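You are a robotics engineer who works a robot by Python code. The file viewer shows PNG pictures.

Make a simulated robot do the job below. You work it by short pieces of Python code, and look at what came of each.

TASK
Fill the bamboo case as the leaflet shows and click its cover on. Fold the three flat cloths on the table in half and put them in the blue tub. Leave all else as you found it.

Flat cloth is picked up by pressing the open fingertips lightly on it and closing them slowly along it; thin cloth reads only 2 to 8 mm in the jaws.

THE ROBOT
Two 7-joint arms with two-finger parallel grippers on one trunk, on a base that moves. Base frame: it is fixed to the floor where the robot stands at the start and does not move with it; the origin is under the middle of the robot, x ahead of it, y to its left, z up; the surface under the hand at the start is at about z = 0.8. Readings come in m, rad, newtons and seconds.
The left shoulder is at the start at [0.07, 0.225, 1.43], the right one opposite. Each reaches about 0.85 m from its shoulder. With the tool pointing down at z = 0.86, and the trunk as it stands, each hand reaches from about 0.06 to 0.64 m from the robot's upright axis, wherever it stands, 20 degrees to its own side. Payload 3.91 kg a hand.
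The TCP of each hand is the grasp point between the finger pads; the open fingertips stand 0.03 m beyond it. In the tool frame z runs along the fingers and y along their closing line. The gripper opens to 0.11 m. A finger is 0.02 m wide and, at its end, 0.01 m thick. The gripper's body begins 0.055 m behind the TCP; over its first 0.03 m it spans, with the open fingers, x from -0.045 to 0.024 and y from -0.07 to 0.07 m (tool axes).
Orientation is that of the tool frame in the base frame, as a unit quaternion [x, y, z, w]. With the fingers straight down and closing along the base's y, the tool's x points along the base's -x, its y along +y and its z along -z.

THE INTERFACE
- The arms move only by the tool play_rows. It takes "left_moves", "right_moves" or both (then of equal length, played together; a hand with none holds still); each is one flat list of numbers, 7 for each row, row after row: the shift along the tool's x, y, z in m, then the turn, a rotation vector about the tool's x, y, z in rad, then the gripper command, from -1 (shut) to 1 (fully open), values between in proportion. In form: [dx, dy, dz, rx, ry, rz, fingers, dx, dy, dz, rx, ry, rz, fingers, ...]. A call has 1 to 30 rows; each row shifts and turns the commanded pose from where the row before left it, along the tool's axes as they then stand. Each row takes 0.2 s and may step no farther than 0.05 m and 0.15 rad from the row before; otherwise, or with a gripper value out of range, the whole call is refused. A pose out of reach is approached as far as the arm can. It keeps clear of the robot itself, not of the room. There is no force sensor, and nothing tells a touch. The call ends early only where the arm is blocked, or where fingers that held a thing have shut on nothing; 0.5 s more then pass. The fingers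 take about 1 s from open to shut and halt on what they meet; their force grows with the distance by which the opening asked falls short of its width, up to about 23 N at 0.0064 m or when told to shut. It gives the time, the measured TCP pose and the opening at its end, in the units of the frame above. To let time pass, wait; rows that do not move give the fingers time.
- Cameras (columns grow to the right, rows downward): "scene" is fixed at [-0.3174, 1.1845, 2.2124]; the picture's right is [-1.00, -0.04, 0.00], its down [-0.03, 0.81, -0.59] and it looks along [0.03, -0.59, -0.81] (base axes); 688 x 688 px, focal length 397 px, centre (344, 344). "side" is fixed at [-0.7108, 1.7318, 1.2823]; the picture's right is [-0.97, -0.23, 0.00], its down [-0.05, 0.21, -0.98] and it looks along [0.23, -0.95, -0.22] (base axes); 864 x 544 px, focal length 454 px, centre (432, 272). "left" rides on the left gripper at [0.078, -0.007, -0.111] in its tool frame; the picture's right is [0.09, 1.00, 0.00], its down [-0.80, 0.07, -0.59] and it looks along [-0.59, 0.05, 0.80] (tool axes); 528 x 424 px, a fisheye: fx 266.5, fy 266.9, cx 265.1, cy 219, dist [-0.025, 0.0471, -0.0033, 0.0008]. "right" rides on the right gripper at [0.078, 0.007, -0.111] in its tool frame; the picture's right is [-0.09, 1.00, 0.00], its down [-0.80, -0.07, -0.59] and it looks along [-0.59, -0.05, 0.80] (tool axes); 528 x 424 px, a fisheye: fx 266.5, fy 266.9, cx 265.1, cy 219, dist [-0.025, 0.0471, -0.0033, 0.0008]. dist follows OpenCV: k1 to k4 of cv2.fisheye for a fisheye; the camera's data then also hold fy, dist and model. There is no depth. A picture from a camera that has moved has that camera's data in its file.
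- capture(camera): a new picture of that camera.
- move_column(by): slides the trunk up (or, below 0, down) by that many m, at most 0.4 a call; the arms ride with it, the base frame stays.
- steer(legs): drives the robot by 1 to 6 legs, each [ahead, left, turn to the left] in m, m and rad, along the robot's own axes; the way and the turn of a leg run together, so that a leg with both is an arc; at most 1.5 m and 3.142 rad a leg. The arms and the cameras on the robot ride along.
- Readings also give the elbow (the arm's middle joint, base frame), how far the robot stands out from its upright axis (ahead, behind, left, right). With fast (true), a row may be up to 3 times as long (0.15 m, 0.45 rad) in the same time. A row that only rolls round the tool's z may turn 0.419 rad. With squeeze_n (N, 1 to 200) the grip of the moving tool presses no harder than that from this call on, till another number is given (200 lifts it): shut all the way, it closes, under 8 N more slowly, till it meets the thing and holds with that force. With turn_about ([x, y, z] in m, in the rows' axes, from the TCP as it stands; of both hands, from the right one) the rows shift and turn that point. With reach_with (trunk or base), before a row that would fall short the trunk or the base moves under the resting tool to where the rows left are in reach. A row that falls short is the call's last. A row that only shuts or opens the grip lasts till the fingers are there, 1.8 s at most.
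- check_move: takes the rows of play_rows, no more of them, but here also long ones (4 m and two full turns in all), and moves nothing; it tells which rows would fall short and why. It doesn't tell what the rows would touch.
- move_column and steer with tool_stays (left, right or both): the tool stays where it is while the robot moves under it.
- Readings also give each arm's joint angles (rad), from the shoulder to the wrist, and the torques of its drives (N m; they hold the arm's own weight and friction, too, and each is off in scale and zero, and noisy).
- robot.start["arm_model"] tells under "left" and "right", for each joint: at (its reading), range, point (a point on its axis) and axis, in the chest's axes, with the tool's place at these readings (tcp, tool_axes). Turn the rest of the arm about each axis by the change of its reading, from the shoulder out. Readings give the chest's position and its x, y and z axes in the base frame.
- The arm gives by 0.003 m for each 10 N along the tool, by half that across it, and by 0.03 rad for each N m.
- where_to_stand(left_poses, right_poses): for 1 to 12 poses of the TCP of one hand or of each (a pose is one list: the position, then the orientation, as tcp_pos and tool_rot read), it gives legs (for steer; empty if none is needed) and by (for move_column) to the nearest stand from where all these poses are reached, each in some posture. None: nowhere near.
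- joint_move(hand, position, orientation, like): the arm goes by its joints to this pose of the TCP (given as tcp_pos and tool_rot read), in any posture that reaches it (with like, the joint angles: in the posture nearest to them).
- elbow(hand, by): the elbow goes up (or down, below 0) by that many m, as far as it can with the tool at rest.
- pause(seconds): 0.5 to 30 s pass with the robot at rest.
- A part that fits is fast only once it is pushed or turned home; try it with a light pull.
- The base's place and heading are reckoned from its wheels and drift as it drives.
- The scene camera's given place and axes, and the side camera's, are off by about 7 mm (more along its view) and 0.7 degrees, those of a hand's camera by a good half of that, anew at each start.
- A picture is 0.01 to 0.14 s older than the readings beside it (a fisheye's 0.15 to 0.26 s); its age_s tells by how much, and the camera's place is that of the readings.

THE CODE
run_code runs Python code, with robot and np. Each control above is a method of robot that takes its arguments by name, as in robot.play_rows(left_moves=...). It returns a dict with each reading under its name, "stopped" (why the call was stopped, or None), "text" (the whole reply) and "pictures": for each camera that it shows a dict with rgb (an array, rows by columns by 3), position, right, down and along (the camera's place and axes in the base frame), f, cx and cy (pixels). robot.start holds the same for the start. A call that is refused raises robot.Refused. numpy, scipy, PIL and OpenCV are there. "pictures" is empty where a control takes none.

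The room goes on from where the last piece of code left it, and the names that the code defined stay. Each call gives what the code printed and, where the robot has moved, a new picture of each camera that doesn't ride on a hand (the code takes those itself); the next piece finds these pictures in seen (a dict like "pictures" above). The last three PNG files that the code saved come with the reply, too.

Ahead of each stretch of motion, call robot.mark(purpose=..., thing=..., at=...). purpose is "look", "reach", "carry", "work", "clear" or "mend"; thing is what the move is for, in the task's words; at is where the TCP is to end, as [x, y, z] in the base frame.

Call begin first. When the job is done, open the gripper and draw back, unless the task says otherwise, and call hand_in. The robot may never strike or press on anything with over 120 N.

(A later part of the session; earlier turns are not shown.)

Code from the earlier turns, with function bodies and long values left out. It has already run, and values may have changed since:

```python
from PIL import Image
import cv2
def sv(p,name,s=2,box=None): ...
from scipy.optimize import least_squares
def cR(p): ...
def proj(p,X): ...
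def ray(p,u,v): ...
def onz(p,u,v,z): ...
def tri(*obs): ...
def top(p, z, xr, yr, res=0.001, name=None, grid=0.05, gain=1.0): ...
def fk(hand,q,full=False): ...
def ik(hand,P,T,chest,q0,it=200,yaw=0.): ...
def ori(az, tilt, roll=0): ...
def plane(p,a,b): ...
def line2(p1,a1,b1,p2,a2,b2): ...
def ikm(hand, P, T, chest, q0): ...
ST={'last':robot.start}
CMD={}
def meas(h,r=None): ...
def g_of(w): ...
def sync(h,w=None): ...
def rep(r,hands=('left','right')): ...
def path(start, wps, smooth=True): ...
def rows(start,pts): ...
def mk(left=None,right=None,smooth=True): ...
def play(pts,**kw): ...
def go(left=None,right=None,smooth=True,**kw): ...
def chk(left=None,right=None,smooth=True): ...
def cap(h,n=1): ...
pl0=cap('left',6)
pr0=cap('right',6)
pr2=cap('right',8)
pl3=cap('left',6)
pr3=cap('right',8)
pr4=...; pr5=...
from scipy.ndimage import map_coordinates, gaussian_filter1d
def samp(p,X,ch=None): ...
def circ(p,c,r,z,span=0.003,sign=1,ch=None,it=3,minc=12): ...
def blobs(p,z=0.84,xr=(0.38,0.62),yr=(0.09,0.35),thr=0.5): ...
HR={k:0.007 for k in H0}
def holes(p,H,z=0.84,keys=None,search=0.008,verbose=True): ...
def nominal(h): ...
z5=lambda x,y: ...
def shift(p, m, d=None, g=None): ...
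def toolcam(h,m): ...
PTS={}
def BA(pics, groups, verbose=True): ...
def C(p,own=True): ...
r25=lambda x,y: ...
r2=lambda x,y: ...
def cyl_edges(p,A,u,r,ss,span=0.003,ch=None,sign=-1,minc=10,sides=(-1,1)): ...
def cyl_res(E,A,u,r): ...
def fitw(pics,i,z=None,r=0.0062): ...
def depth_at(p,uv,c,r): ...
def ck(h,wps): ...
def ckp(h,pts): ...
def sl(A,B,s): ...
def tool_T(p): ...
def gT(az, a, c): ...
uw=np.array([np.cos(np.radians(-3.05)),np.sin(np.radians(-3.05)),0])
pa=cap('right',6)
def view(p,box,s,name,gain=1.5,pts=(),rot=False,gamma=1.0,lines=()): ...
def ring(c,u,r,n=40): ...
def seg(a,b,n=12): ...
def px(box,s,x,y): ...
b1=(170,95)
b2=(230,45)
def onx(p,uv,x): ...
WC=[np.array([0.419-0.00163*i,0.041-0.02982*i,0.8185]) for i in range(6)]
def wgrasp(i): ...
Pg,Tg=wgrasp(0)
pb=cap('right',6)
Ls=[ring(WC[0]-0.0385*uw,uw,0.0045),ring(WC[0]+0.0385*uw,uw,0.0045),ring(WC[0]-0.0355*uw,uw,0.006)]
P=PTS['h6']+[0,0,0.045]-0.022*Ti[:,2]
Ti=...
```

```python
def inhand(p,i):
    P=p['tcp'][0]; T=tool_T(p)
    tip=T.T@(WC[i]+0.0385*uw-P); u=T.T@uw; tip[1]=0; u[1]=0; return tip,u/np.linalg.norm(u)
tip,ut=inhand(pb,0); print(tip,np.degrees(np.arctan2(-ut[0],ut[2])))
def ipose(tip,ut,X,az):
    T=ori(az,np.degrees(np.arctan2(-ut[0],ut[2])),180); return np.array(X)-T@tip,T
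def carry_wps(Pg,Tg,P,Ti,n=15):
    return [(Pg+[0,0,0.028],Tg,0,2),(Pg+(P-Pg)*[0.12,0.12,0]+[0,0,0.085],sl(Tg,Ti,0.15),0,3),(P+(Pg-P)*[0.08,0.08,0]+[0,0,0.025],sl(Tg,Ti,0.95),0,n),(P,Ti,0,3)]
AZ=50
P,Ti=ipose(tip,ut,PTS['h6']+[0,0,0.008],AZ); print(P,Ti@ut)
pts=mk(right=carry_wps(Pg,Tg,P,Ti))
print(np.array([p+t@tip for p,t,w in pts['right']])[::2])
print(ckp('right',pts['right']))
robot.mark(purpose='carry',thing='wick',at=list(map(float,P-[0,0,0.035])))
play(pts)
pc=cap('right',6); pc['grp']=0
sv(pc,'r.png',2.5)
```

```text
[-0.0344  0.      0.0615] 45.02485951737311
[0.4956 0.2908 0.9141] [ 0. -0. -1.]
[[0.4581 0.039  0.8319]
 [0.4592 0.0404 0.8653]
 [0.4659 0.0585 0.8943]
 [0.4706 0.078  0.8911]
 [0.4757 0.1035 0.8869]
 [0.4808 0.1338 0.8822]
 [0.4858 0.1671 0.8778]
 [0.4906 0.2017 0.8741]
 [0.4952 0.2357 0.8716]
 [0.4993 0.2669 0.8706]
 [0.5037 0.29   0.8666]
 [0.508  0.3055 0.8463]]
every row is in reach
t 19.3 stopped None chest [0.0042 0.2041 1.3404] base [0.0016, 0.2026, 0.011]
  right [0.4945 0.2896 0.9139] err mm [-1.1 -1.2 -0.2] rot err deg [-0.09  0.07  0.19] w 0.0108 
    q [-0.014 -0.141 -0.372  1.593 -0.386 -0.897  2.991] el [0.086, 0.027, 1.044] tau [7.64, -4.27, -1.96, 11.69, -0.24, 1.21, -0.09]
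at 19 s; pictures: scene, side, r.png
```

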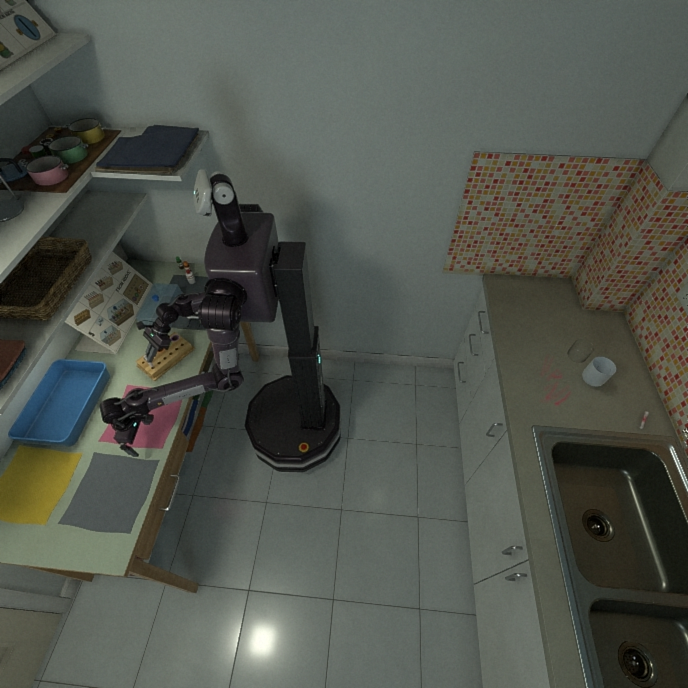

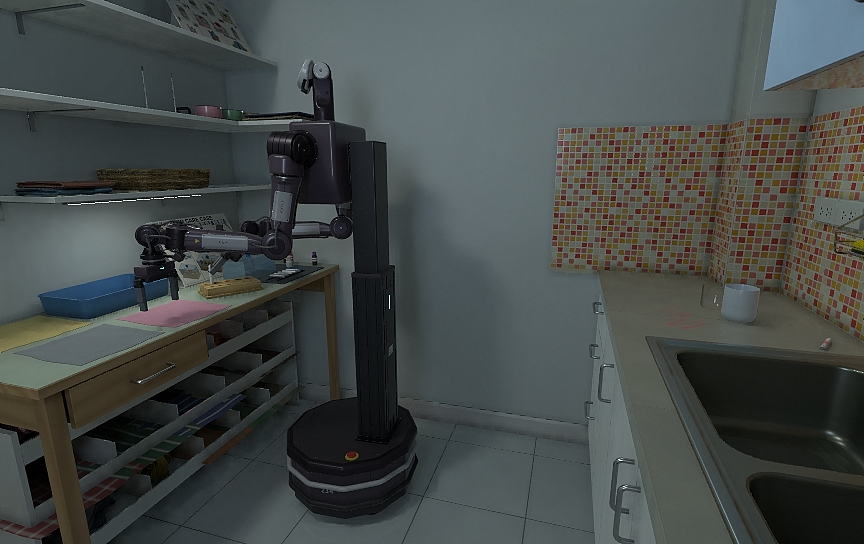

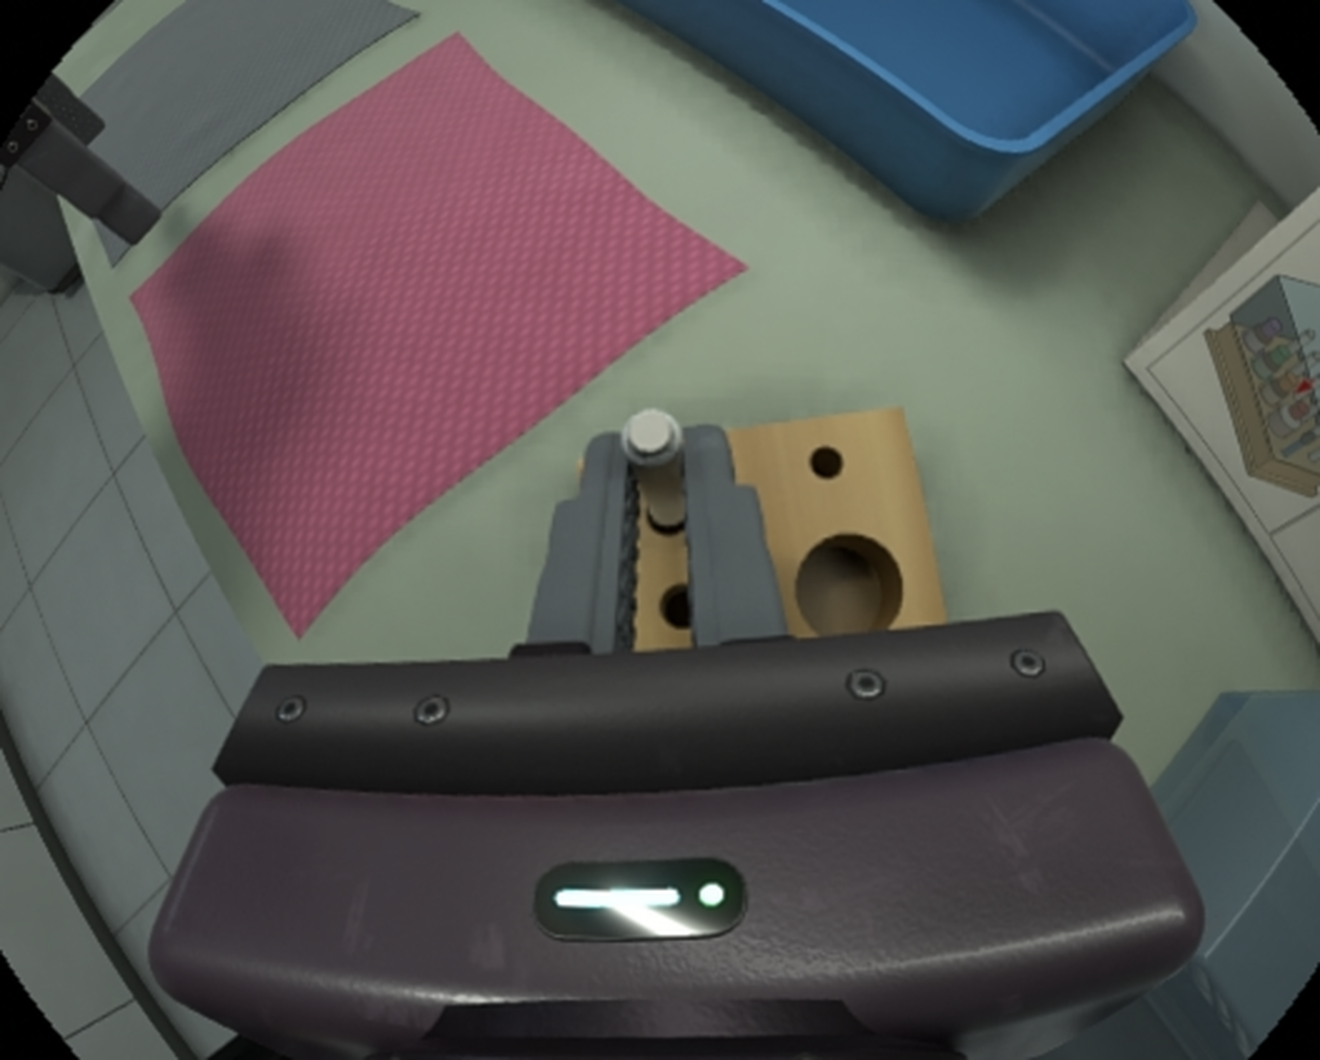

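```python
s25=lambda x,y:((x+.5)/2.5-.5,(y+.5)/2.5-.5)
HR.update(big=0.0178,purple=0.0133,green=0.0133,orange=0.0133,brush=0.0053)
def hobs(p,keys,minn=30,span=0.002,show=True):
    c=C(p); out={}
    for k in keys:
        f=circ(c,PTS[k],HR[k],PTS[k][2],span=span,minc=8)
        if f:
            if show: print('  ',k,np.round((f[0]-PTS[k][:2])*1e3,2),'d %.2f'%(f[1]*2e3),f[2],'%.2f'%f[3])
            if f[2]>=minn: out[k]=proj(c,np.r_[f[0],PTS[k][2]])
    return out
pc['obs']=hobs(pc,['brush','big','h5'],40)
pc['obs'].update(pinkFR=s25(749,267),pinkFL=s25(457,31),pinkNR=s25(299,639))
def wick_lines(p,tip,ut,L=0.077,r=0.006):
    P=p['tcp'][0]; T=tool_T(p); X=P+T@tip; u=T@ut
    return [ring(X,u,0.0043),ring(X-0.003*u,u,r),ring(X-L*u,u,0.0043),ring(X-(L-0.003)*u,u,r)]
def hole_lines(keys): return [ring(PTS[k],[0,0,1],HR[k]) for k in keys]
a=view(C(pc),(225,150,375,265),8,None,1.6,lines=wick_lines(pc,tip,ut)+hole_lines(['h6','h5','brush','big']),gamma=0.8)
Image.fromarray(a).save('r.png')
PICS=[pr0,pl0,pr2,pr3,pl3,pr4,pr5,pc]
BA(PICS,[1,2,3])
a=view(C(pc,False),(240,155,290,260),12,None,1.8,lines=wick_lines(pc,tip,ut)+hole_lines(['h6','h5']),gamma=0.8)
b=view(C(pc,False),(240,155,290,260),12,None,1.8,gamma=0.8)
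Image.fromarray(np.hstack([a,b])).save('r4.png')
```

```text
brush [-0.09  0.98] d 10.88 72 0.07
   big [-0.55  0.9 ] d 36.00 56 0.12
   h5 [-0.57  1.05] d 14.09 46 0.13
left [ 0.5  0.1  0.4 -0.2  0.   0.2  0.1  0.3] [-0.1  0.2  0.1 -0.3 -0.   0.2 -0.  -0.1]
right [-0.2 -0.5  0.1 -0.2  0.1 -0.  -0.2  0.1] [ 0.1  0.1 -0.1  0.  -0.1 -0.   0.  -0.1]
0 right 1 rms 0.29 [-0.02 -0.01  0.  ] [0.08 0.06 0.06]
1 left 1 rms 0.09 [-0.01  0.01 -0.02] [-0.08 -0.04  0.16]
2 right 2 rms 0.05 [ 0.02 -0.01 -0.  ] [0.01 0.02 0.16]
3 right 3 rms 0.09 [-0.01  0.01  0.  ] [-0.06  0.07 -0.08]
4 left 3 rms 0.10 [-0.02 -0.    0.01] [ 0.07 -0.04  0.08]
5 right 0 rms 0.14 [0.04 0.02 0.03] [-0.5   0.28 -0.  ]
6 right 0 rms 0.21 [ 0.01 -0.01 -0.02] [ 0.1  -0.06 -0.02]
7 right 0 rms 0.37 [-0.03 -0.    0.02] [ 0.35 -0.3  -0.36]
left [ 0.16 -0.    0.25] [ 3.55 -3.76 -2.06] +- [0.13 0.09 0.06] [0.2  0.52 0.73]
right [-0.05  0.19  0.42] [-0.17 -0.84 -0.95] +- [0.1  0.08 0.05] [0.29 0.47 0.72]
tool [ 0.0093  0.0553  0.0293  0.0244 -0.0648  0.0446  0.0244  0.8391] +- 0.0007360257316402292
G [[ 0.0007  0.0033 -0.0003]
 [ 0.001   0.0024 -0.0002]
 [ 0.0006  0.0046  0.0003]]
h1 [0.4209 0.1833 0.8391] [0.6 0.5 0.7]
h2 [0.4382 0.2077 0.8391] [0.6 0.5 0.7]
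h3 [0.4555 0.2322 0.8391] [0.6 0.4 0.7]
h4 [0.4728 0.2565 0.8391] [0.6 0.4 0.7]
h5 [0.4901 0.281  0.8391] [0.6 0.4 0.7]
h6 [0.5074 0.3054 0.8391] [0.6 0.4 0.7]
purple [0.463  0.1495 0.8391] [0.6 0.4 0.7]
green [0.4851 0.1804 0.8391] [0.6 0.4 0.7]
orange [0.507  0.2114 0.8391] [0.6 0.4 0.7]
big [0.5323 0.2471 0.8392] [0.6 0.4 0.7]
brush [0.5567 0.2814 0.8391] [0.6 0.4 0.7]
pinkNR [0.361  0.3868 0.7995] [0.8 0.7 1.3]
pinkFR [0.6122 0.367  0.7985] [1.  0.7 1.2]
pinkFL [0.6275 0.6136 0.8005] [1.5 1.7 1.7]
at 19 s; pictures: r.png, r4.png
```

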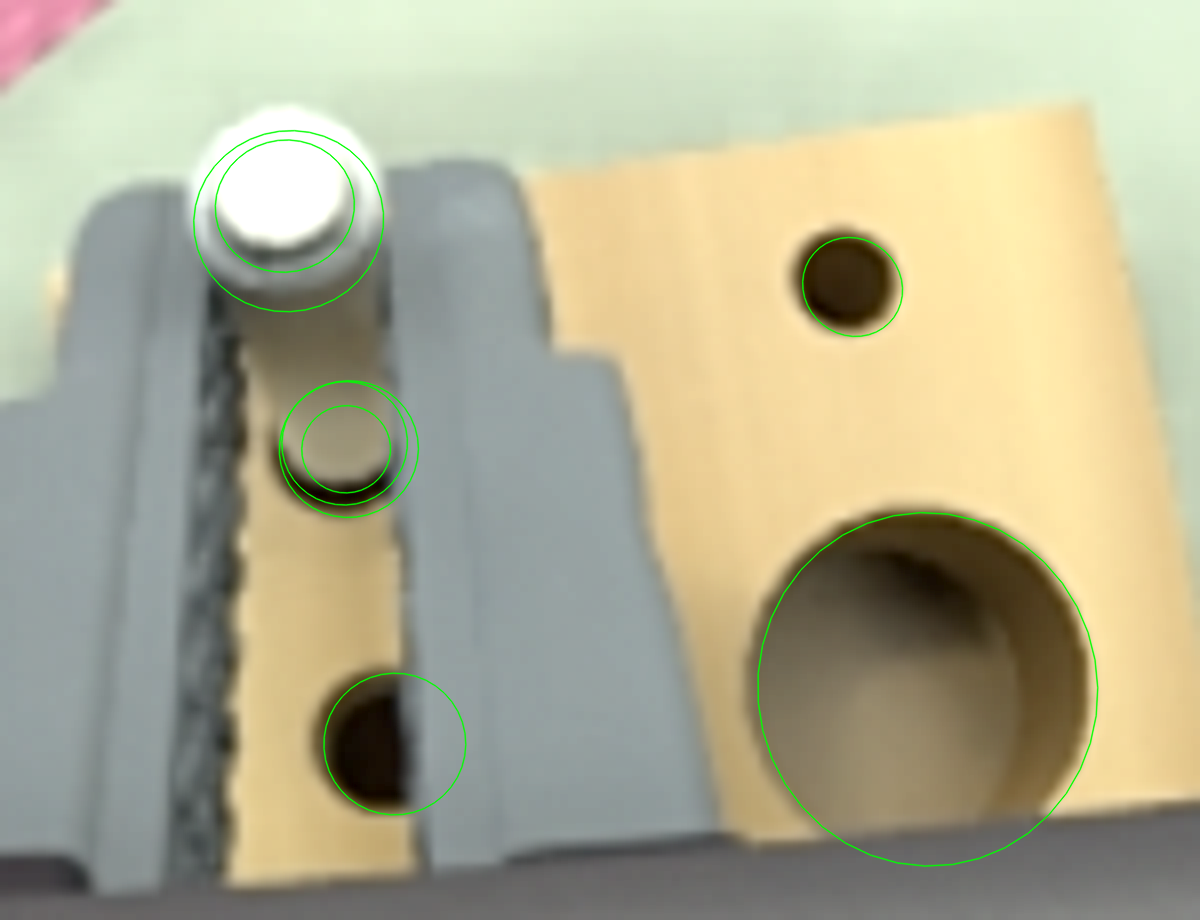

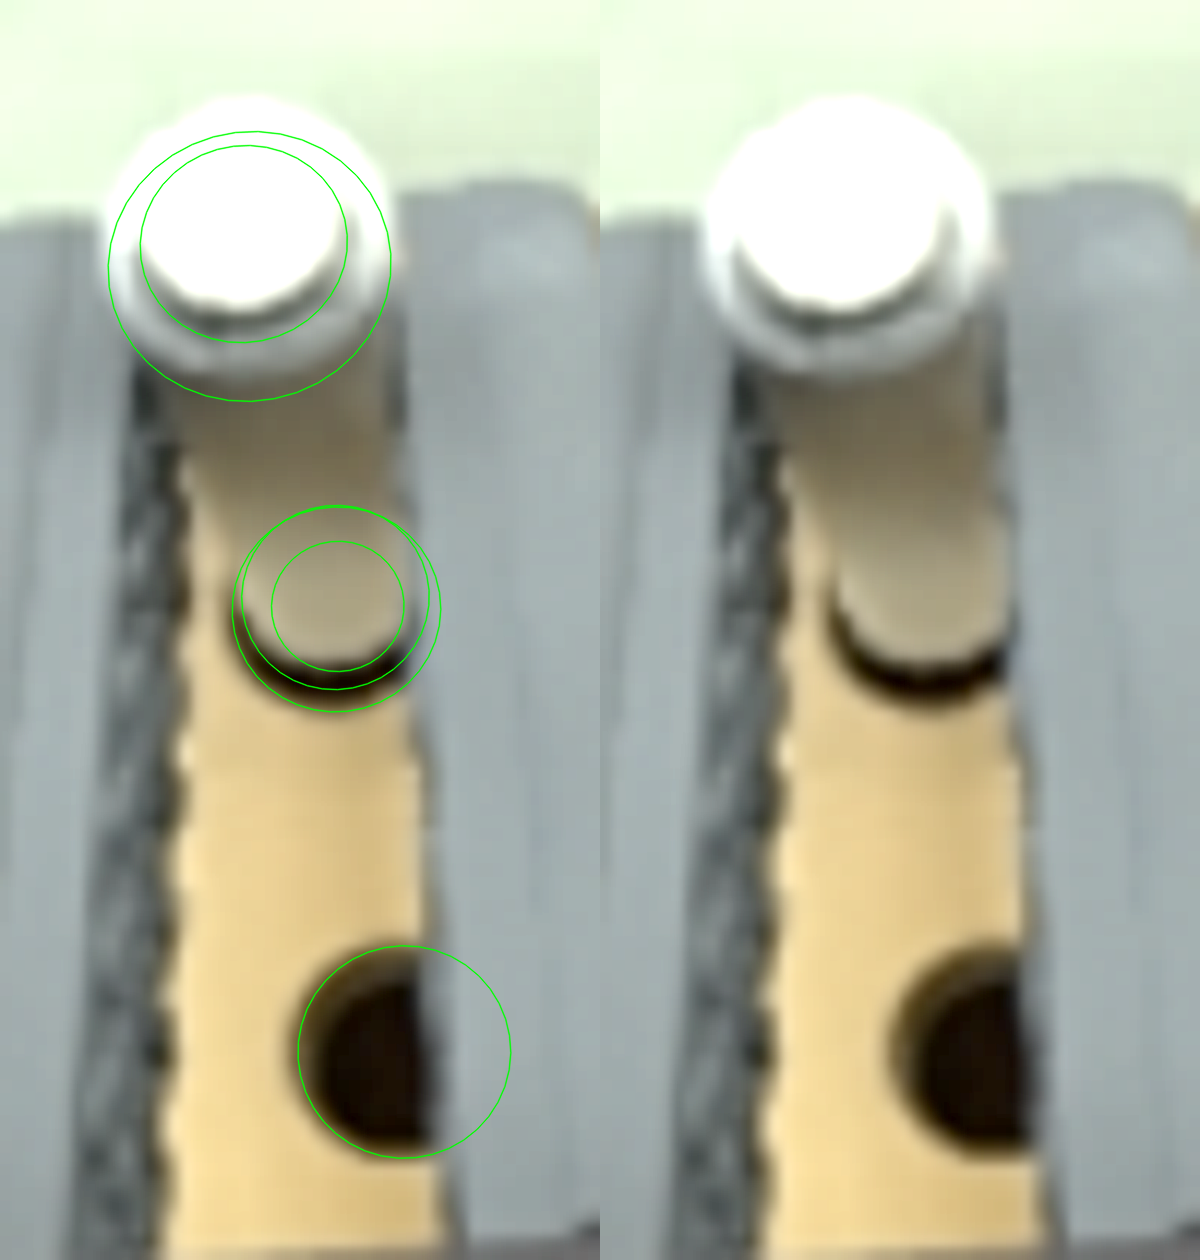

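```python
def arc(p,c,r,z,a0,a1,sign,span=0.002,minc=10,ch=None,n=40):
    c=np.array(c[:2],float); ang=np.radians(np.linspace(a0,a1,n)); U=np.stack([np.cos(ang),np.sin(ang)],1)
    for k in range(3):
        rr=r+np.linspace(-span,span,61)
        X=np.concatenate([c+U[:,None,:]*rr[None,:,None],np.full((n,61,1),z)],2)
        I=samp(p,X,ch); G=sign*gaussian_filter1d(I,3,axis=1,order=1); j=np.nan_to_num(G,nan=-9).argmax(1)
        ok=(j>1)&(j<59)&(sign*(I[np.arange(n),np.minimum(j+12,60)]-I[np.arange(n),np.maximum(j-12,0)])>minc)
        if ok.sum()<6: return None,0
        E=c+U[ok]*rr[j[ok]][:,None]
        s=least_squares(lambda x:(np.linalg.norm(E-x,axis=1)-r)*1e3,c,loss='cauchy',f_scale=0.25,x_scale=0.001); c=s.x
    return c,int((np.abs(s.fun)<0.4).sum())
def align(p,hk,tip,ut,az,L=0.077,name='r.png'):
    c=C(p,False); P=p['tcp'][0]; T=tool_T(p); X=P+T@tip; u=T@ut; z=PTS[hk][2]
    f=np.array([np.cos(np.radians(az)),np.sin(np.radians(az))]); l=np.array([-f[1],f[0]]); FL=np.array([f,l])
    h,nh=arc(c,PTS[hk],0.007,z,az+95,az+215,1)
    S=X-0.003*u; w,nw=arc(c,S[:2]+0.001*f,0.006,S[2],az+110,az+225,-1,span=0.0025)
    U_=X-(L-0.003)*u; t,nt=arc(c,U_[:2]+0.001*f,0.006,U_[2],az-60,az+60,-1,span=0.0025)
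    print('tip height mm %.1f'%((X[2]-z)*1e3),'model tip-hole (fwd,left)',np.round(FL@(X-PTS[hk])[:2]*1e3,2))
    Ls=[]
    for nm,v,n,ref,r,zz in (('hole',h,nh,PTS[hk],0.007,z),('tip',w,nw,S,0.006,S[2]),('top',t,nt,U_,0.006,U_[2])):
        if v is not None: print(nm,'seen-model',np.round(FL@(v-ref[:2])*1e3,2),n); Ls.append(ring(np.r_[v,zz],[0,0,1],r))
    if h is not None and w is not None: print('tip-hole',np.round(FL@(w-h)*1e3,2))
    if t is not None and w is not None: print('top-tip',np.round(FL@(t-w)*1e3,2))
    a=view(c,(235,150,300,260),9,None,1.2,lines=Ls); b=view(c,(235,150,300,260),9,None,1.2)
    if name: Image.fromarray(np.hstack([a,b])).save(name)
    return h,w,t
h_,w_,t_=align(pc,'h6',tip,ut,AZ)
```

```text
tip height mm 7.0 model tip-hole (fwd,left) [-1.24 -0.34]
hole seen-model [0.11 0.52] 40
tip seen-model [1.62 0.32] 40
top seen-model [1.18 0.05] 40
tip-hole [ 0.27 -0.54]
top-tip [-0.45 -0.1 ]
at 19 s; pictures: r.png
```

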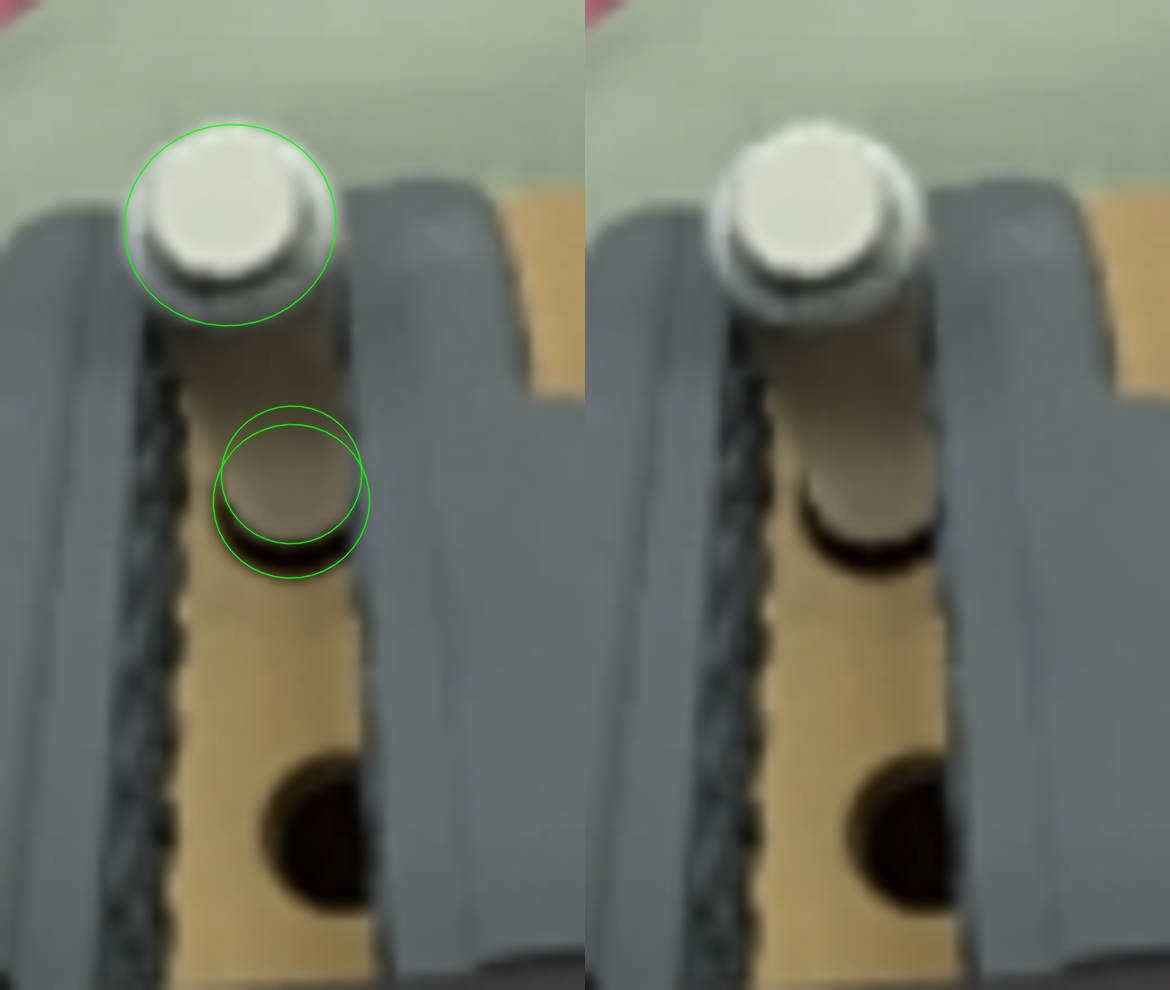

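```python
def fl(az,a,b): 
    t=np.radians(az); return np.array([a*np.cos(t)-b*np.sin(t),a*np.sin(t)+b*np.cos(t),0])*1e-3
Pc=CMD['right'][0]+fl(AZ,-0.5,0.5)
go(right=[(Pc-[0,0,0.008],None,None,2)])
pd=cap('right',4); pd['grp']=0
h_,w_,t_=align(pd,'h6',tip,ut,AZ)
```

```text
t 20.0 stopped None chest [0.0042 0.204  1.3405] base [0.0016, 0.2026, 0.011]
  right [0.4945 0.2894 0.9054] err mm [-0.4 -1.3 -0.7] rot err deg [-0.18  0.02  0.15] w 0.0108 
    q [-0.014 -0.138 -0.372  1.571 -0.379 -0.874  2.981] el [0.086, 0.026, 1.044] tau [7.65, -4.17, -2.21, 11.33, -0.1, 1.14, -0.07]
tip height mm -1.5 model tip-hole (fwd,left) [-1.39 -0.46]
hole seen-model [0.58 0.58] 37
tip seen-model [1.87 0.59] 40
top seen-model [1.07 0.36] 40
tip-hole [-0.1  -0.44]
top-tip [-0.81 -0.06]
at 20 s; pictures: scene, side, r.png
```

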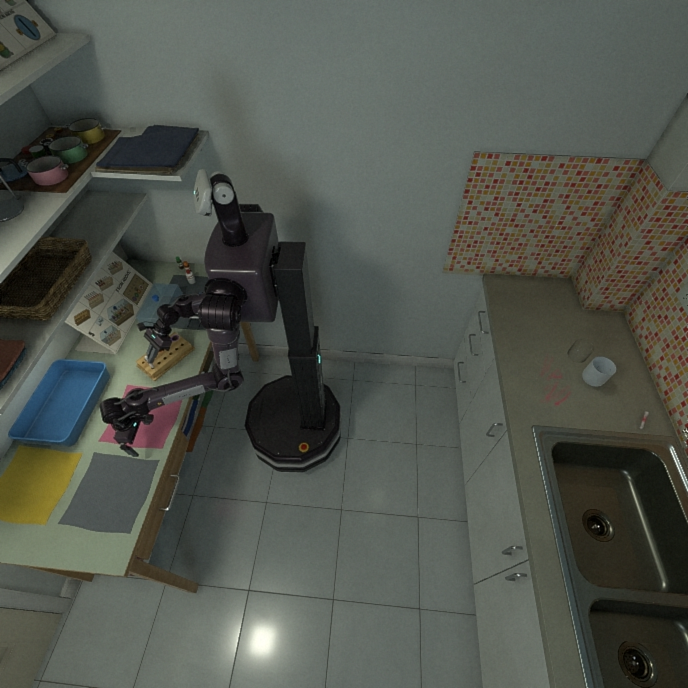

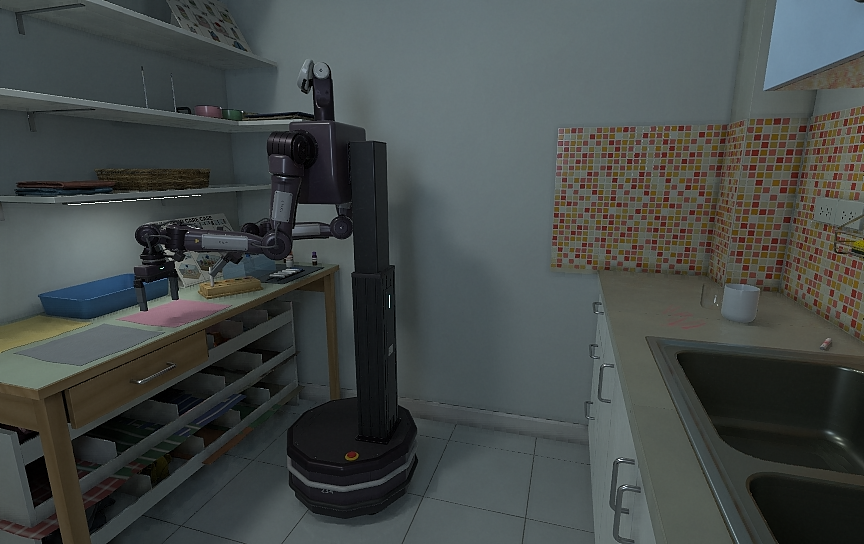

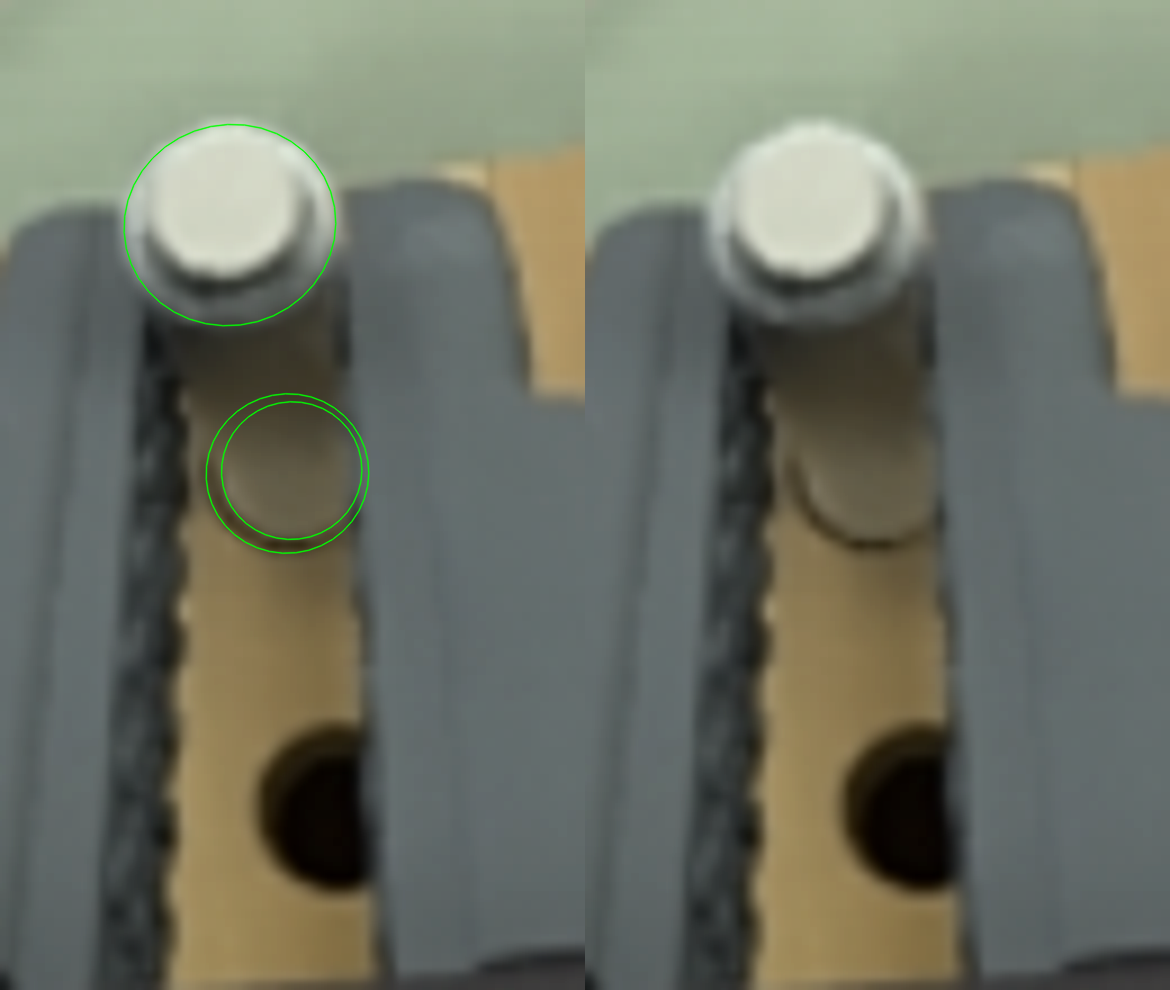

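```python
Pc=CMD['right'][0]+fl(AZ,-0.2,0.3)
go(right=[(Pc-[0,0,0.005],None,None,1),(Pc-[0,0,0.025],None,None,3)])
pe=cap('right',4); pe['grp']=0
hobs(pe,['brush','big','h5'])
a=view(C(pd),(225,140,400,265),4,None,1.2); b=view(C(pe),(225,140,400,265),4,None,1.2)
Image.fromarray(np.hstack([a,b])).save('r.png')
```

```text
t 21.2 stopped None chest [0.0043 0.2041 1.3405] base [0.0016, 0.2026, 0.011]
  right [0.4942 0.2902 0.8802] err mm [-0.3 -0.5 -0.9] rot err deg [-0.09  0.07  0.19] w 0.0108 
    q [-0.01  -0.136 -0.374  1.497 -0.353 -0.806  2.95 ] el [0.087, 0.026, 1.044] tau [7.9, -4.2, -1.9, 11.08, -0.13, 1.15, -0.12]
   brush [-0.23  1.06] d 10.88 72 0.07
   big [-0.01  1.65] d 35.56 58 0.07
   h5 [0.32 1.39] d 13.55 46 0.13
at 21 s; pictures: scene, side, r.png
```

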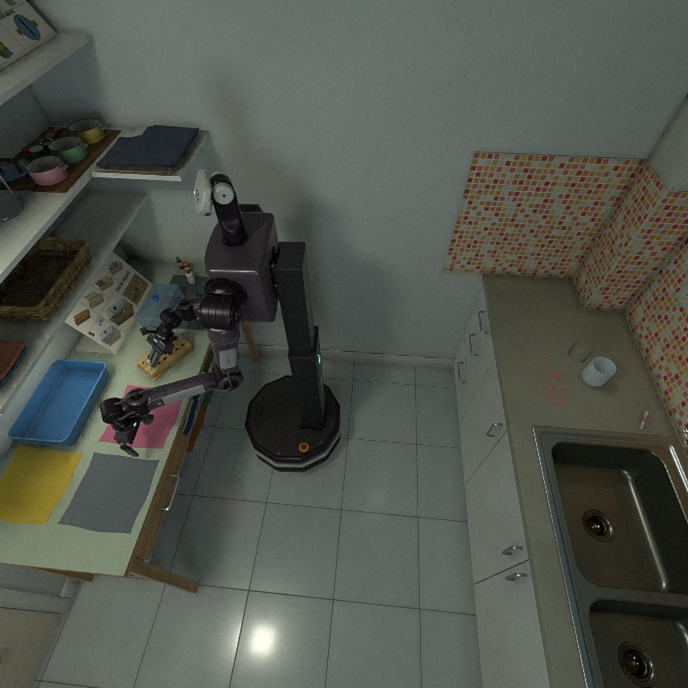

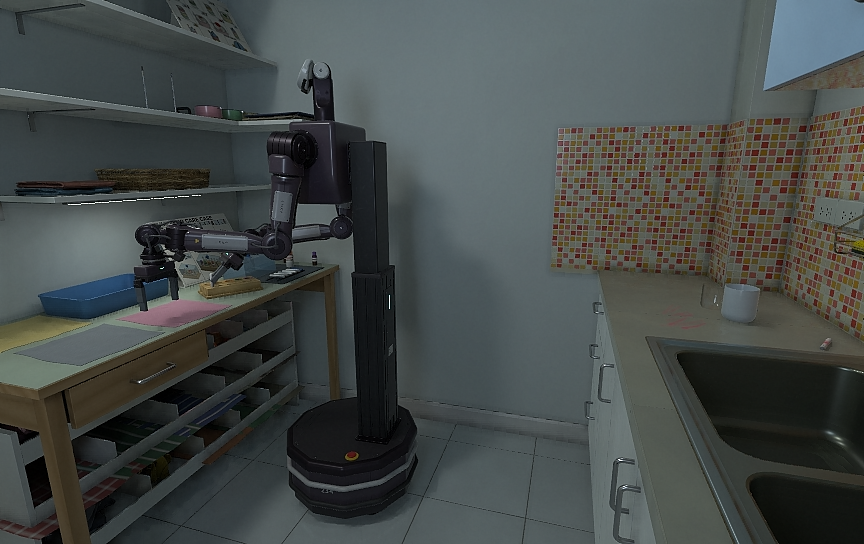

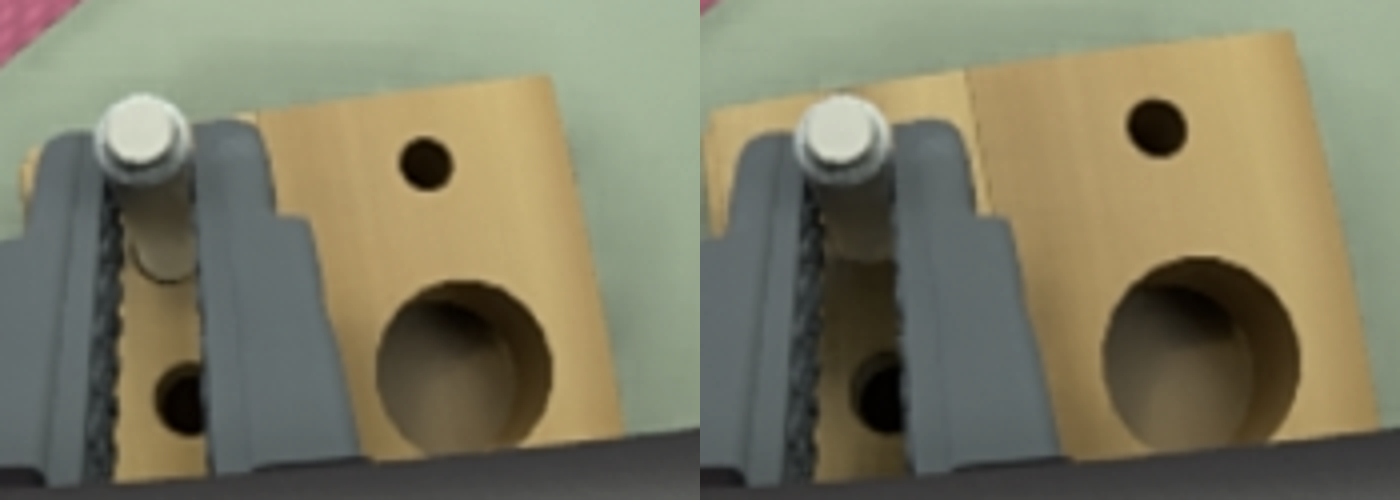

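```python
robot.mark(purpose='clear',thing='wick',at=list(map(float,CMD['right'][0]+[0,0,0.05])))
go(right=[(None,None,0.024,1)])
pf=cap('right',4); pf['grp']=0
a=view(C(pe),(235,150,300,230),10,None,1.3); b=view(C(pf),(235,150,300,230),10,None,1.3)
Image.fromarray(np.hstack([a,b])).save('r.png')
P,T=CMD['right'][:2]
Pg,Tg=wgrasp(1)
def back_wps(P,Ti,Pg,Tg,n=14):
    return [(P-0.025*Ti[:,2]+[0,0,0.012],Ti,0.024,2),(P+(Pg-P)*[0.2,0.2,0]+[0,0,0.06],sl(Ti,Tg,0.15),0.024,3),(Pg+(P-Pg)*[0.03,0.05,0]+[0,0,0.06],sl(Ti,Tg,0.95),0.024,n),(Pg+[-0.003,0,0.028],Tg,0.024,2)]
print(ckp('right',path(CMD['right'],back_wps(P,T,Pg,Tg))))
```

```text
t 21.9 stopped None chest [0.0042 0.204  1.3405] base [0.0016, 0.2026, 0.011]
  right [0.4942 0.2899 0.8804] err mm [-0.3 -0.8 -0.7] rot err deg [-0.09  0.07  0.19] w 0.0238 
    q [-0.009 -0.136 -0.374  1.497 -0.354 -0.808  2.95 ] el [0.088, 0.0261, 1.044] tau [7.62, -4.65, -2.22, 11.17, -0.2, 1.09, -0.06]
every row is in reach
at 22 s; pictures: scene, side, r.png
```

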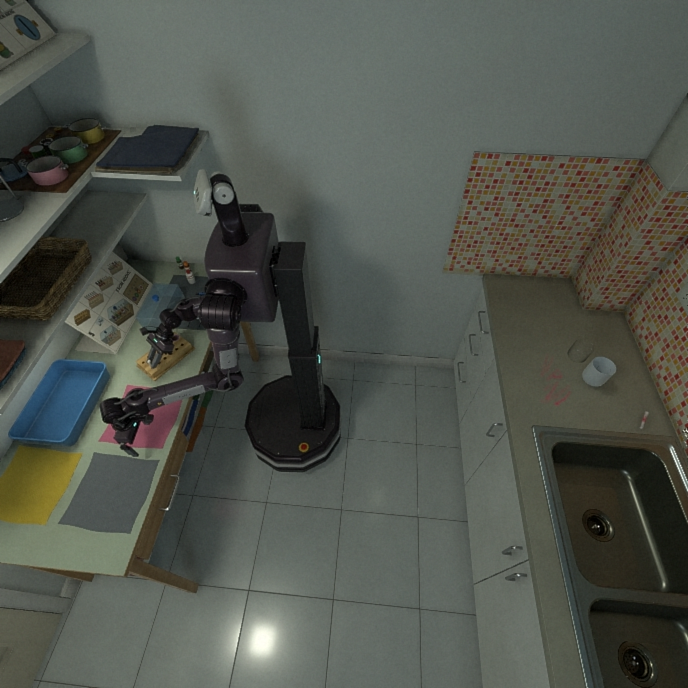

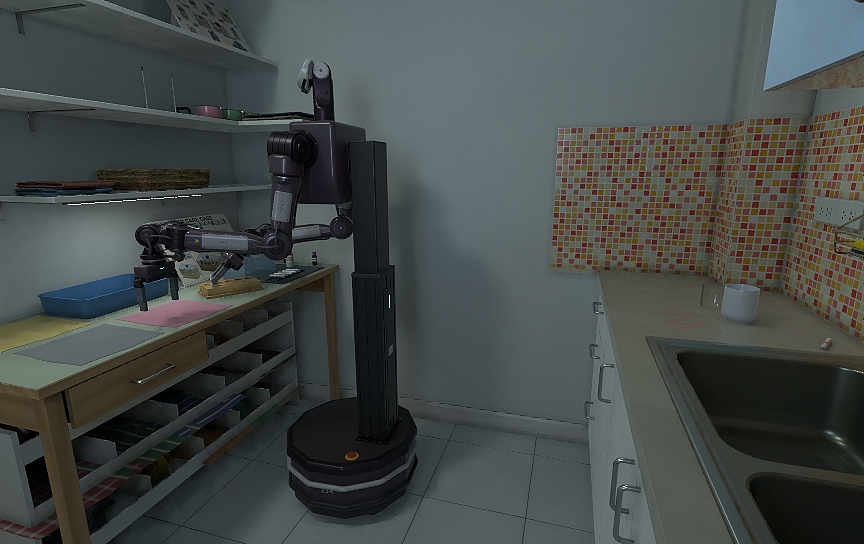

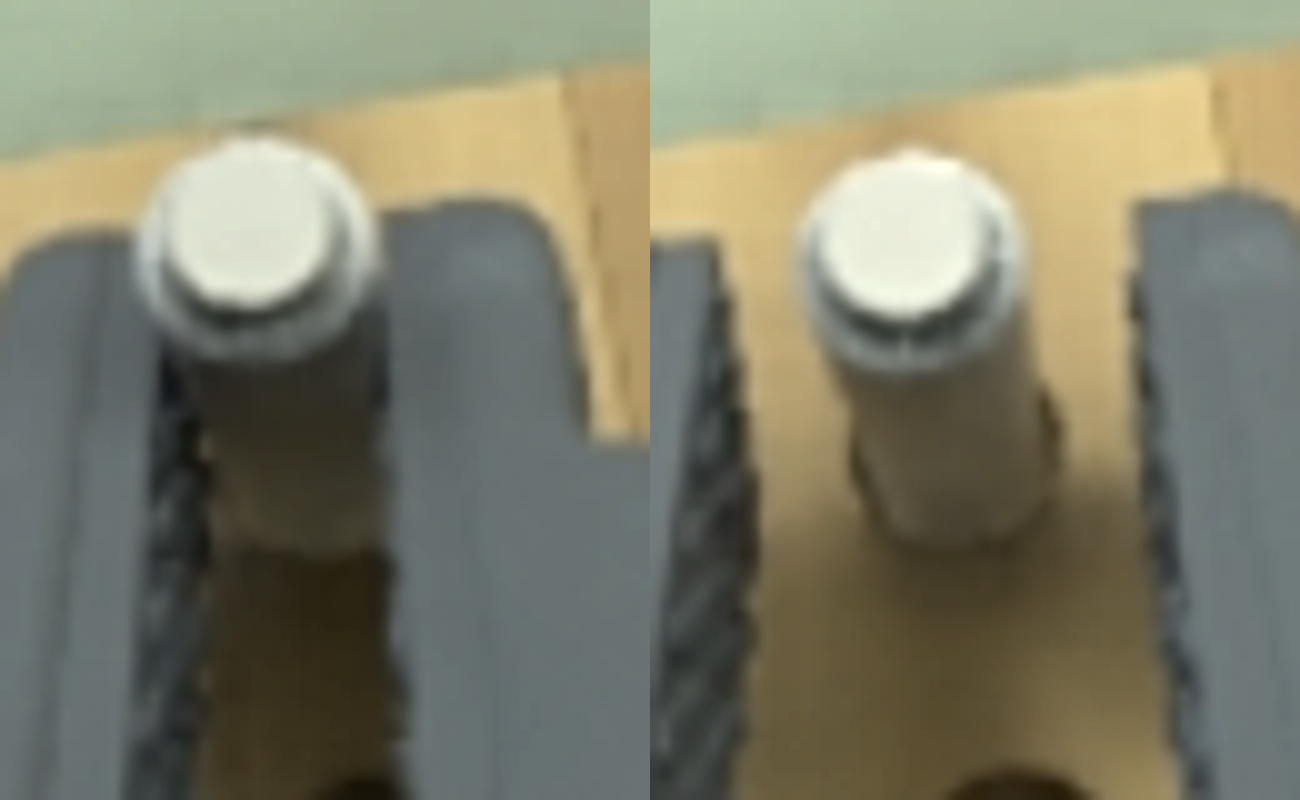

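```python
robot.mark(purpose='reach',thing='wick',at=list(map(float,Pg)))
r=go(right=back_wps(P,T,Pg,Tg))
pa1=cap('right',4); pa1['grp']=0
Ls=[]
for i in range(1,6): Ls+=[ring(WC[i]-0.0385*uw,uw,0.0043),ring(WC[i]+0.0385*uw,uw,0.0043)]
Ls+=[ring(PTS['h6']+[0,0,z],[0,0,1],0.006) for z in (0,0.044)]+hole_lines(['h5','h1','purple'])
view(C(pa1),(60,100,528,270),3,'r.png',1.5,lines=Ls,rot=True);
```

```text
t 27.3 stopped None chest [0.0039 0.2023 1.3404] base [0.0016, 0.2026, 0.011]
  right [0.3853 0.0115 0.8647] err mm [-0.5 -1.2 -1.4] rot err deg [ 0.03 -0.18 -0.09] w 0.0238 
    q [ 0.552  0.977 -1.813  1.988  0.798 -0.948  1.087] el [0.166, -0.259, 1.182] tau [5.94, 3.25, 4.73, 6.84, 1.11, 0.51, 0.03]
at 27 s; pictures: scene, side, r.png
```

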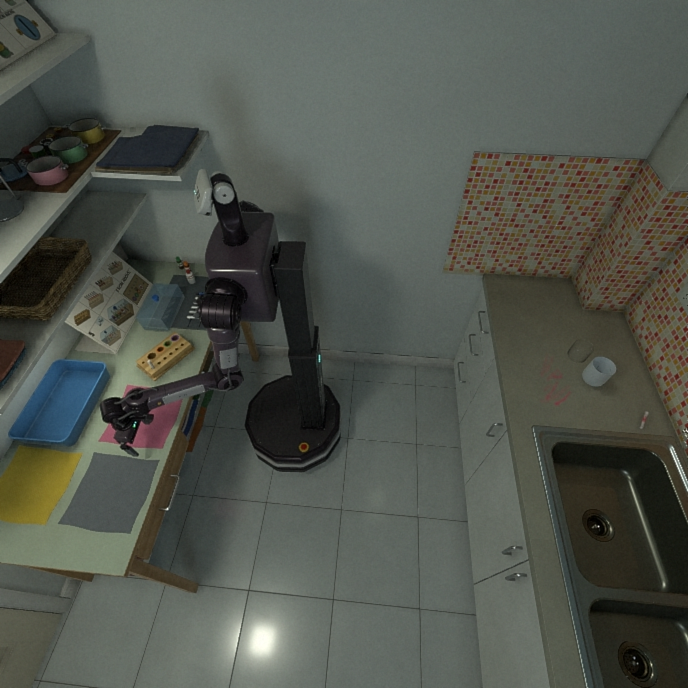

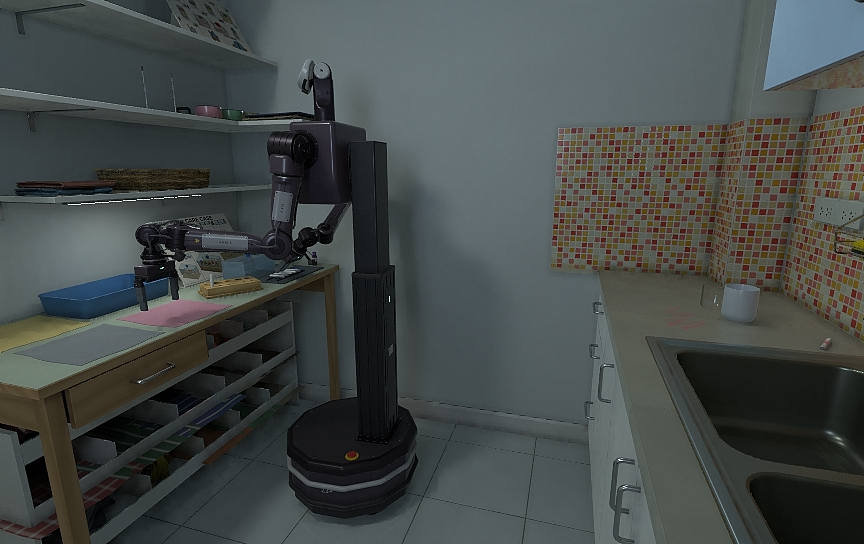

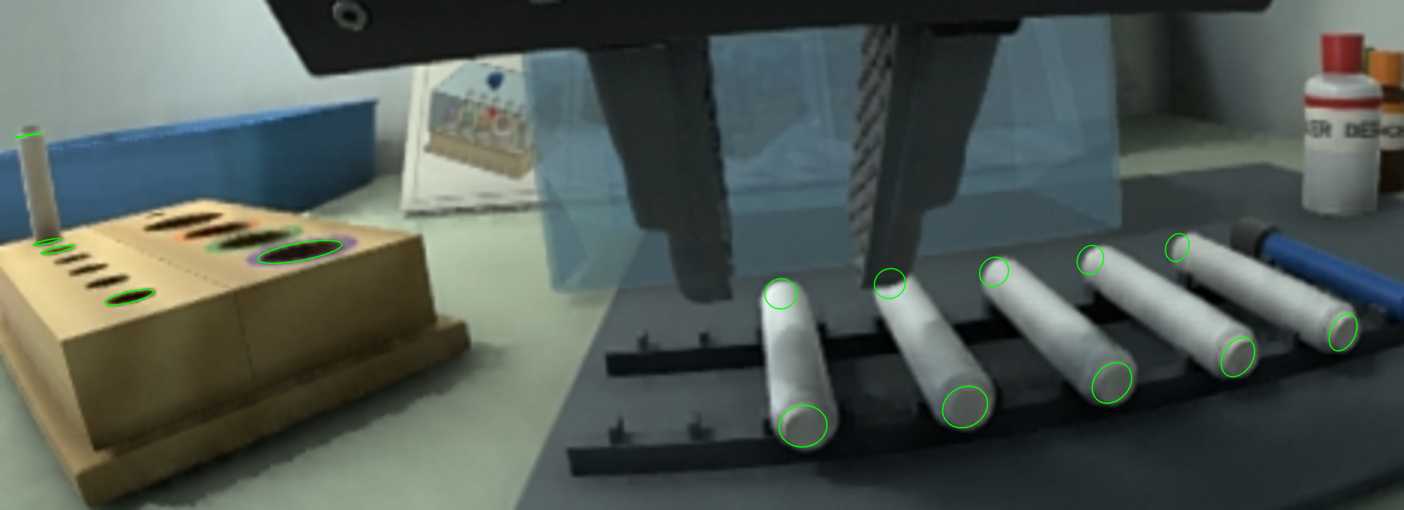

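```python
print(ST['last']['stands out'])
for i in range(1,6):
    A,yaw=fitw([C(pr0),C(pa),C(pa1)],i); WC[i]=A.copy()
Pg,Tg=wgrasp(1); Pg=Pg+[0.0003,0.0007,0.0008]; print(Pg)
go(right=[(Pg+[-0.001,0,0.008],Tg,0.024,2),(Pg,Tg,0.024,2),(None,None,None,1),(None,None,0.0,1)])
pb=cap('right',4); pb['grp']=0
tip,ut=inhand(pb,1); print(tip,np.degrees(np.arctan2(-ut[0],ut[2])))
Ls=[ring(WC[1]-0.0385*uw,uw,0.0045),ring(WC[1]+0.0385*uw,uw,0.0045),ring(WC[1]-0.0355*uw,uw,0.006)]
view(C(pb),(220,150,310,230),7,'r4.png',2.0,lines=Ls,gamma=0.8,rot=True);
assert 0.009<ST['last']['right_width']<0.013
robot.mark(purpose='carry',thing='wick',at=[0.478,0.266,0.88])
r=go(right=[(Pg+[0,0,0.028],Tg,0,2),(Pg+[0.008,0.01,0.07],Tg,0,2)])
if r['stopped'] is None:
    r=robot.steer(legs=[[0,0.047,0]]); ST['last']=r; print(r['text']); sync('left'); sync('right')
    pg=cap('right',4)
    Image.fromarray(pg['rgb']).rotate(180).resize((1056,848),Image.LANCZOS).save('r.png')
```

```text
[0.48, 0.26, 0.49, 0.54]
1 [0.4173 0.0108 0.8179] yaw -2.86 d 12.44 150 res 0.20
2 [ 0.4157 -0.0188  0.8188] yaw -2.73 d 12.09 150 res 0.11
3 [ 0.414  -0.0486  0.8189] yaw -3.00 d 12.14 150 res 0.18
4 [ 0.4124 -0.0784  0.8191] yaw -2.93 d 12.00 150 res 0.28
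5 [ 0.4107 -0.1082  0.8192] yaw -2.94 d 11.98 150 res 0.22
[0.389  0.0131 0.8383]
t 29.2 stopped None chest [0.0039 0.2023 1.3403] base [0.0016, 0.2026, 0.011]
  right [0.3881 0.0122 0.8373] err mm [-0.9 -0.9 -1. ] rot err deg [ 0.14 -0.18 -0.04] w 0.0108 
    q [ 0.522  0.929 -1.799  1.888  0.766 -0.908  1.136] el [0.167, -0.25, 1.169] tau [6.39, 3.52, 4.94, 6.47, 1.34, 0.59, -0.04]
[-0.034   0.      0.0617] 44.85822107200587
t 30.4 stopped None chest [0.0041 0.2025 1.3408] base [0.0016, 0.2026, 0.011]
  right [0.397  0.0219 0.9072] err mm [-0.  -1.2 -1.1] rot err deg [ 0.14 -0.08 -0.04] w 0.0108 
    q [ 0.602  1.018 -1.772  2.108  0.749 -1.038  1.066] el [0.169, -0.266, 1.195] tau [6.77, 3.45, 5.09, 6.94, 1.23, 0.69, -0.12]
clock: 31.9
left_tcp_pos: [0.4291, 0.6753, 0.8975]
left_tool_rot: [-0.003, 1.0, -0.001, -0.001]
left_width: 0.1099
left_joint angles: [0.091, 0.059, 0.476, 1.642, 0.072, -1.751, -0.55]
left_joint torques: [10.31, 4.89, -0.15, 9.27, 0.15, -0.06, 0.09]
left_elbow: [0.113, 0.502, 1.045]
right_tcp_pos: [0.3962, 0.0708, 0.9074]
right_tool_rot: [0.024, 0.923, -0.01, 0.383]
right_width: 0.0108
right_joint angles: [0.602, 1.014, -1.773, 2.108, 0.756, -1.042, 1.059]
right_joint torques: [6.66, 3.69, 5.29, 7.17, 1.28, 0.63, -0.12]
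right_elbow: [0.169, -0.219, 1.194]
trunk travel left (down, up): [-0.836, 0.104]
robot x, y, heading: [0.0008, 0.2492, 0.009]
stands out: [0.48, 0.26, 0.49, 0.54]
chest position: [0.0039, 0.2513, 1.3408]
chest axes: [[1.0, 0.0073, -0.0028], [-0.0073, 1.0, -0.0013], [0.0028, 0.0014, 1.0]]
at 32 s; pictures: scene, side, r4.png, r.png
```

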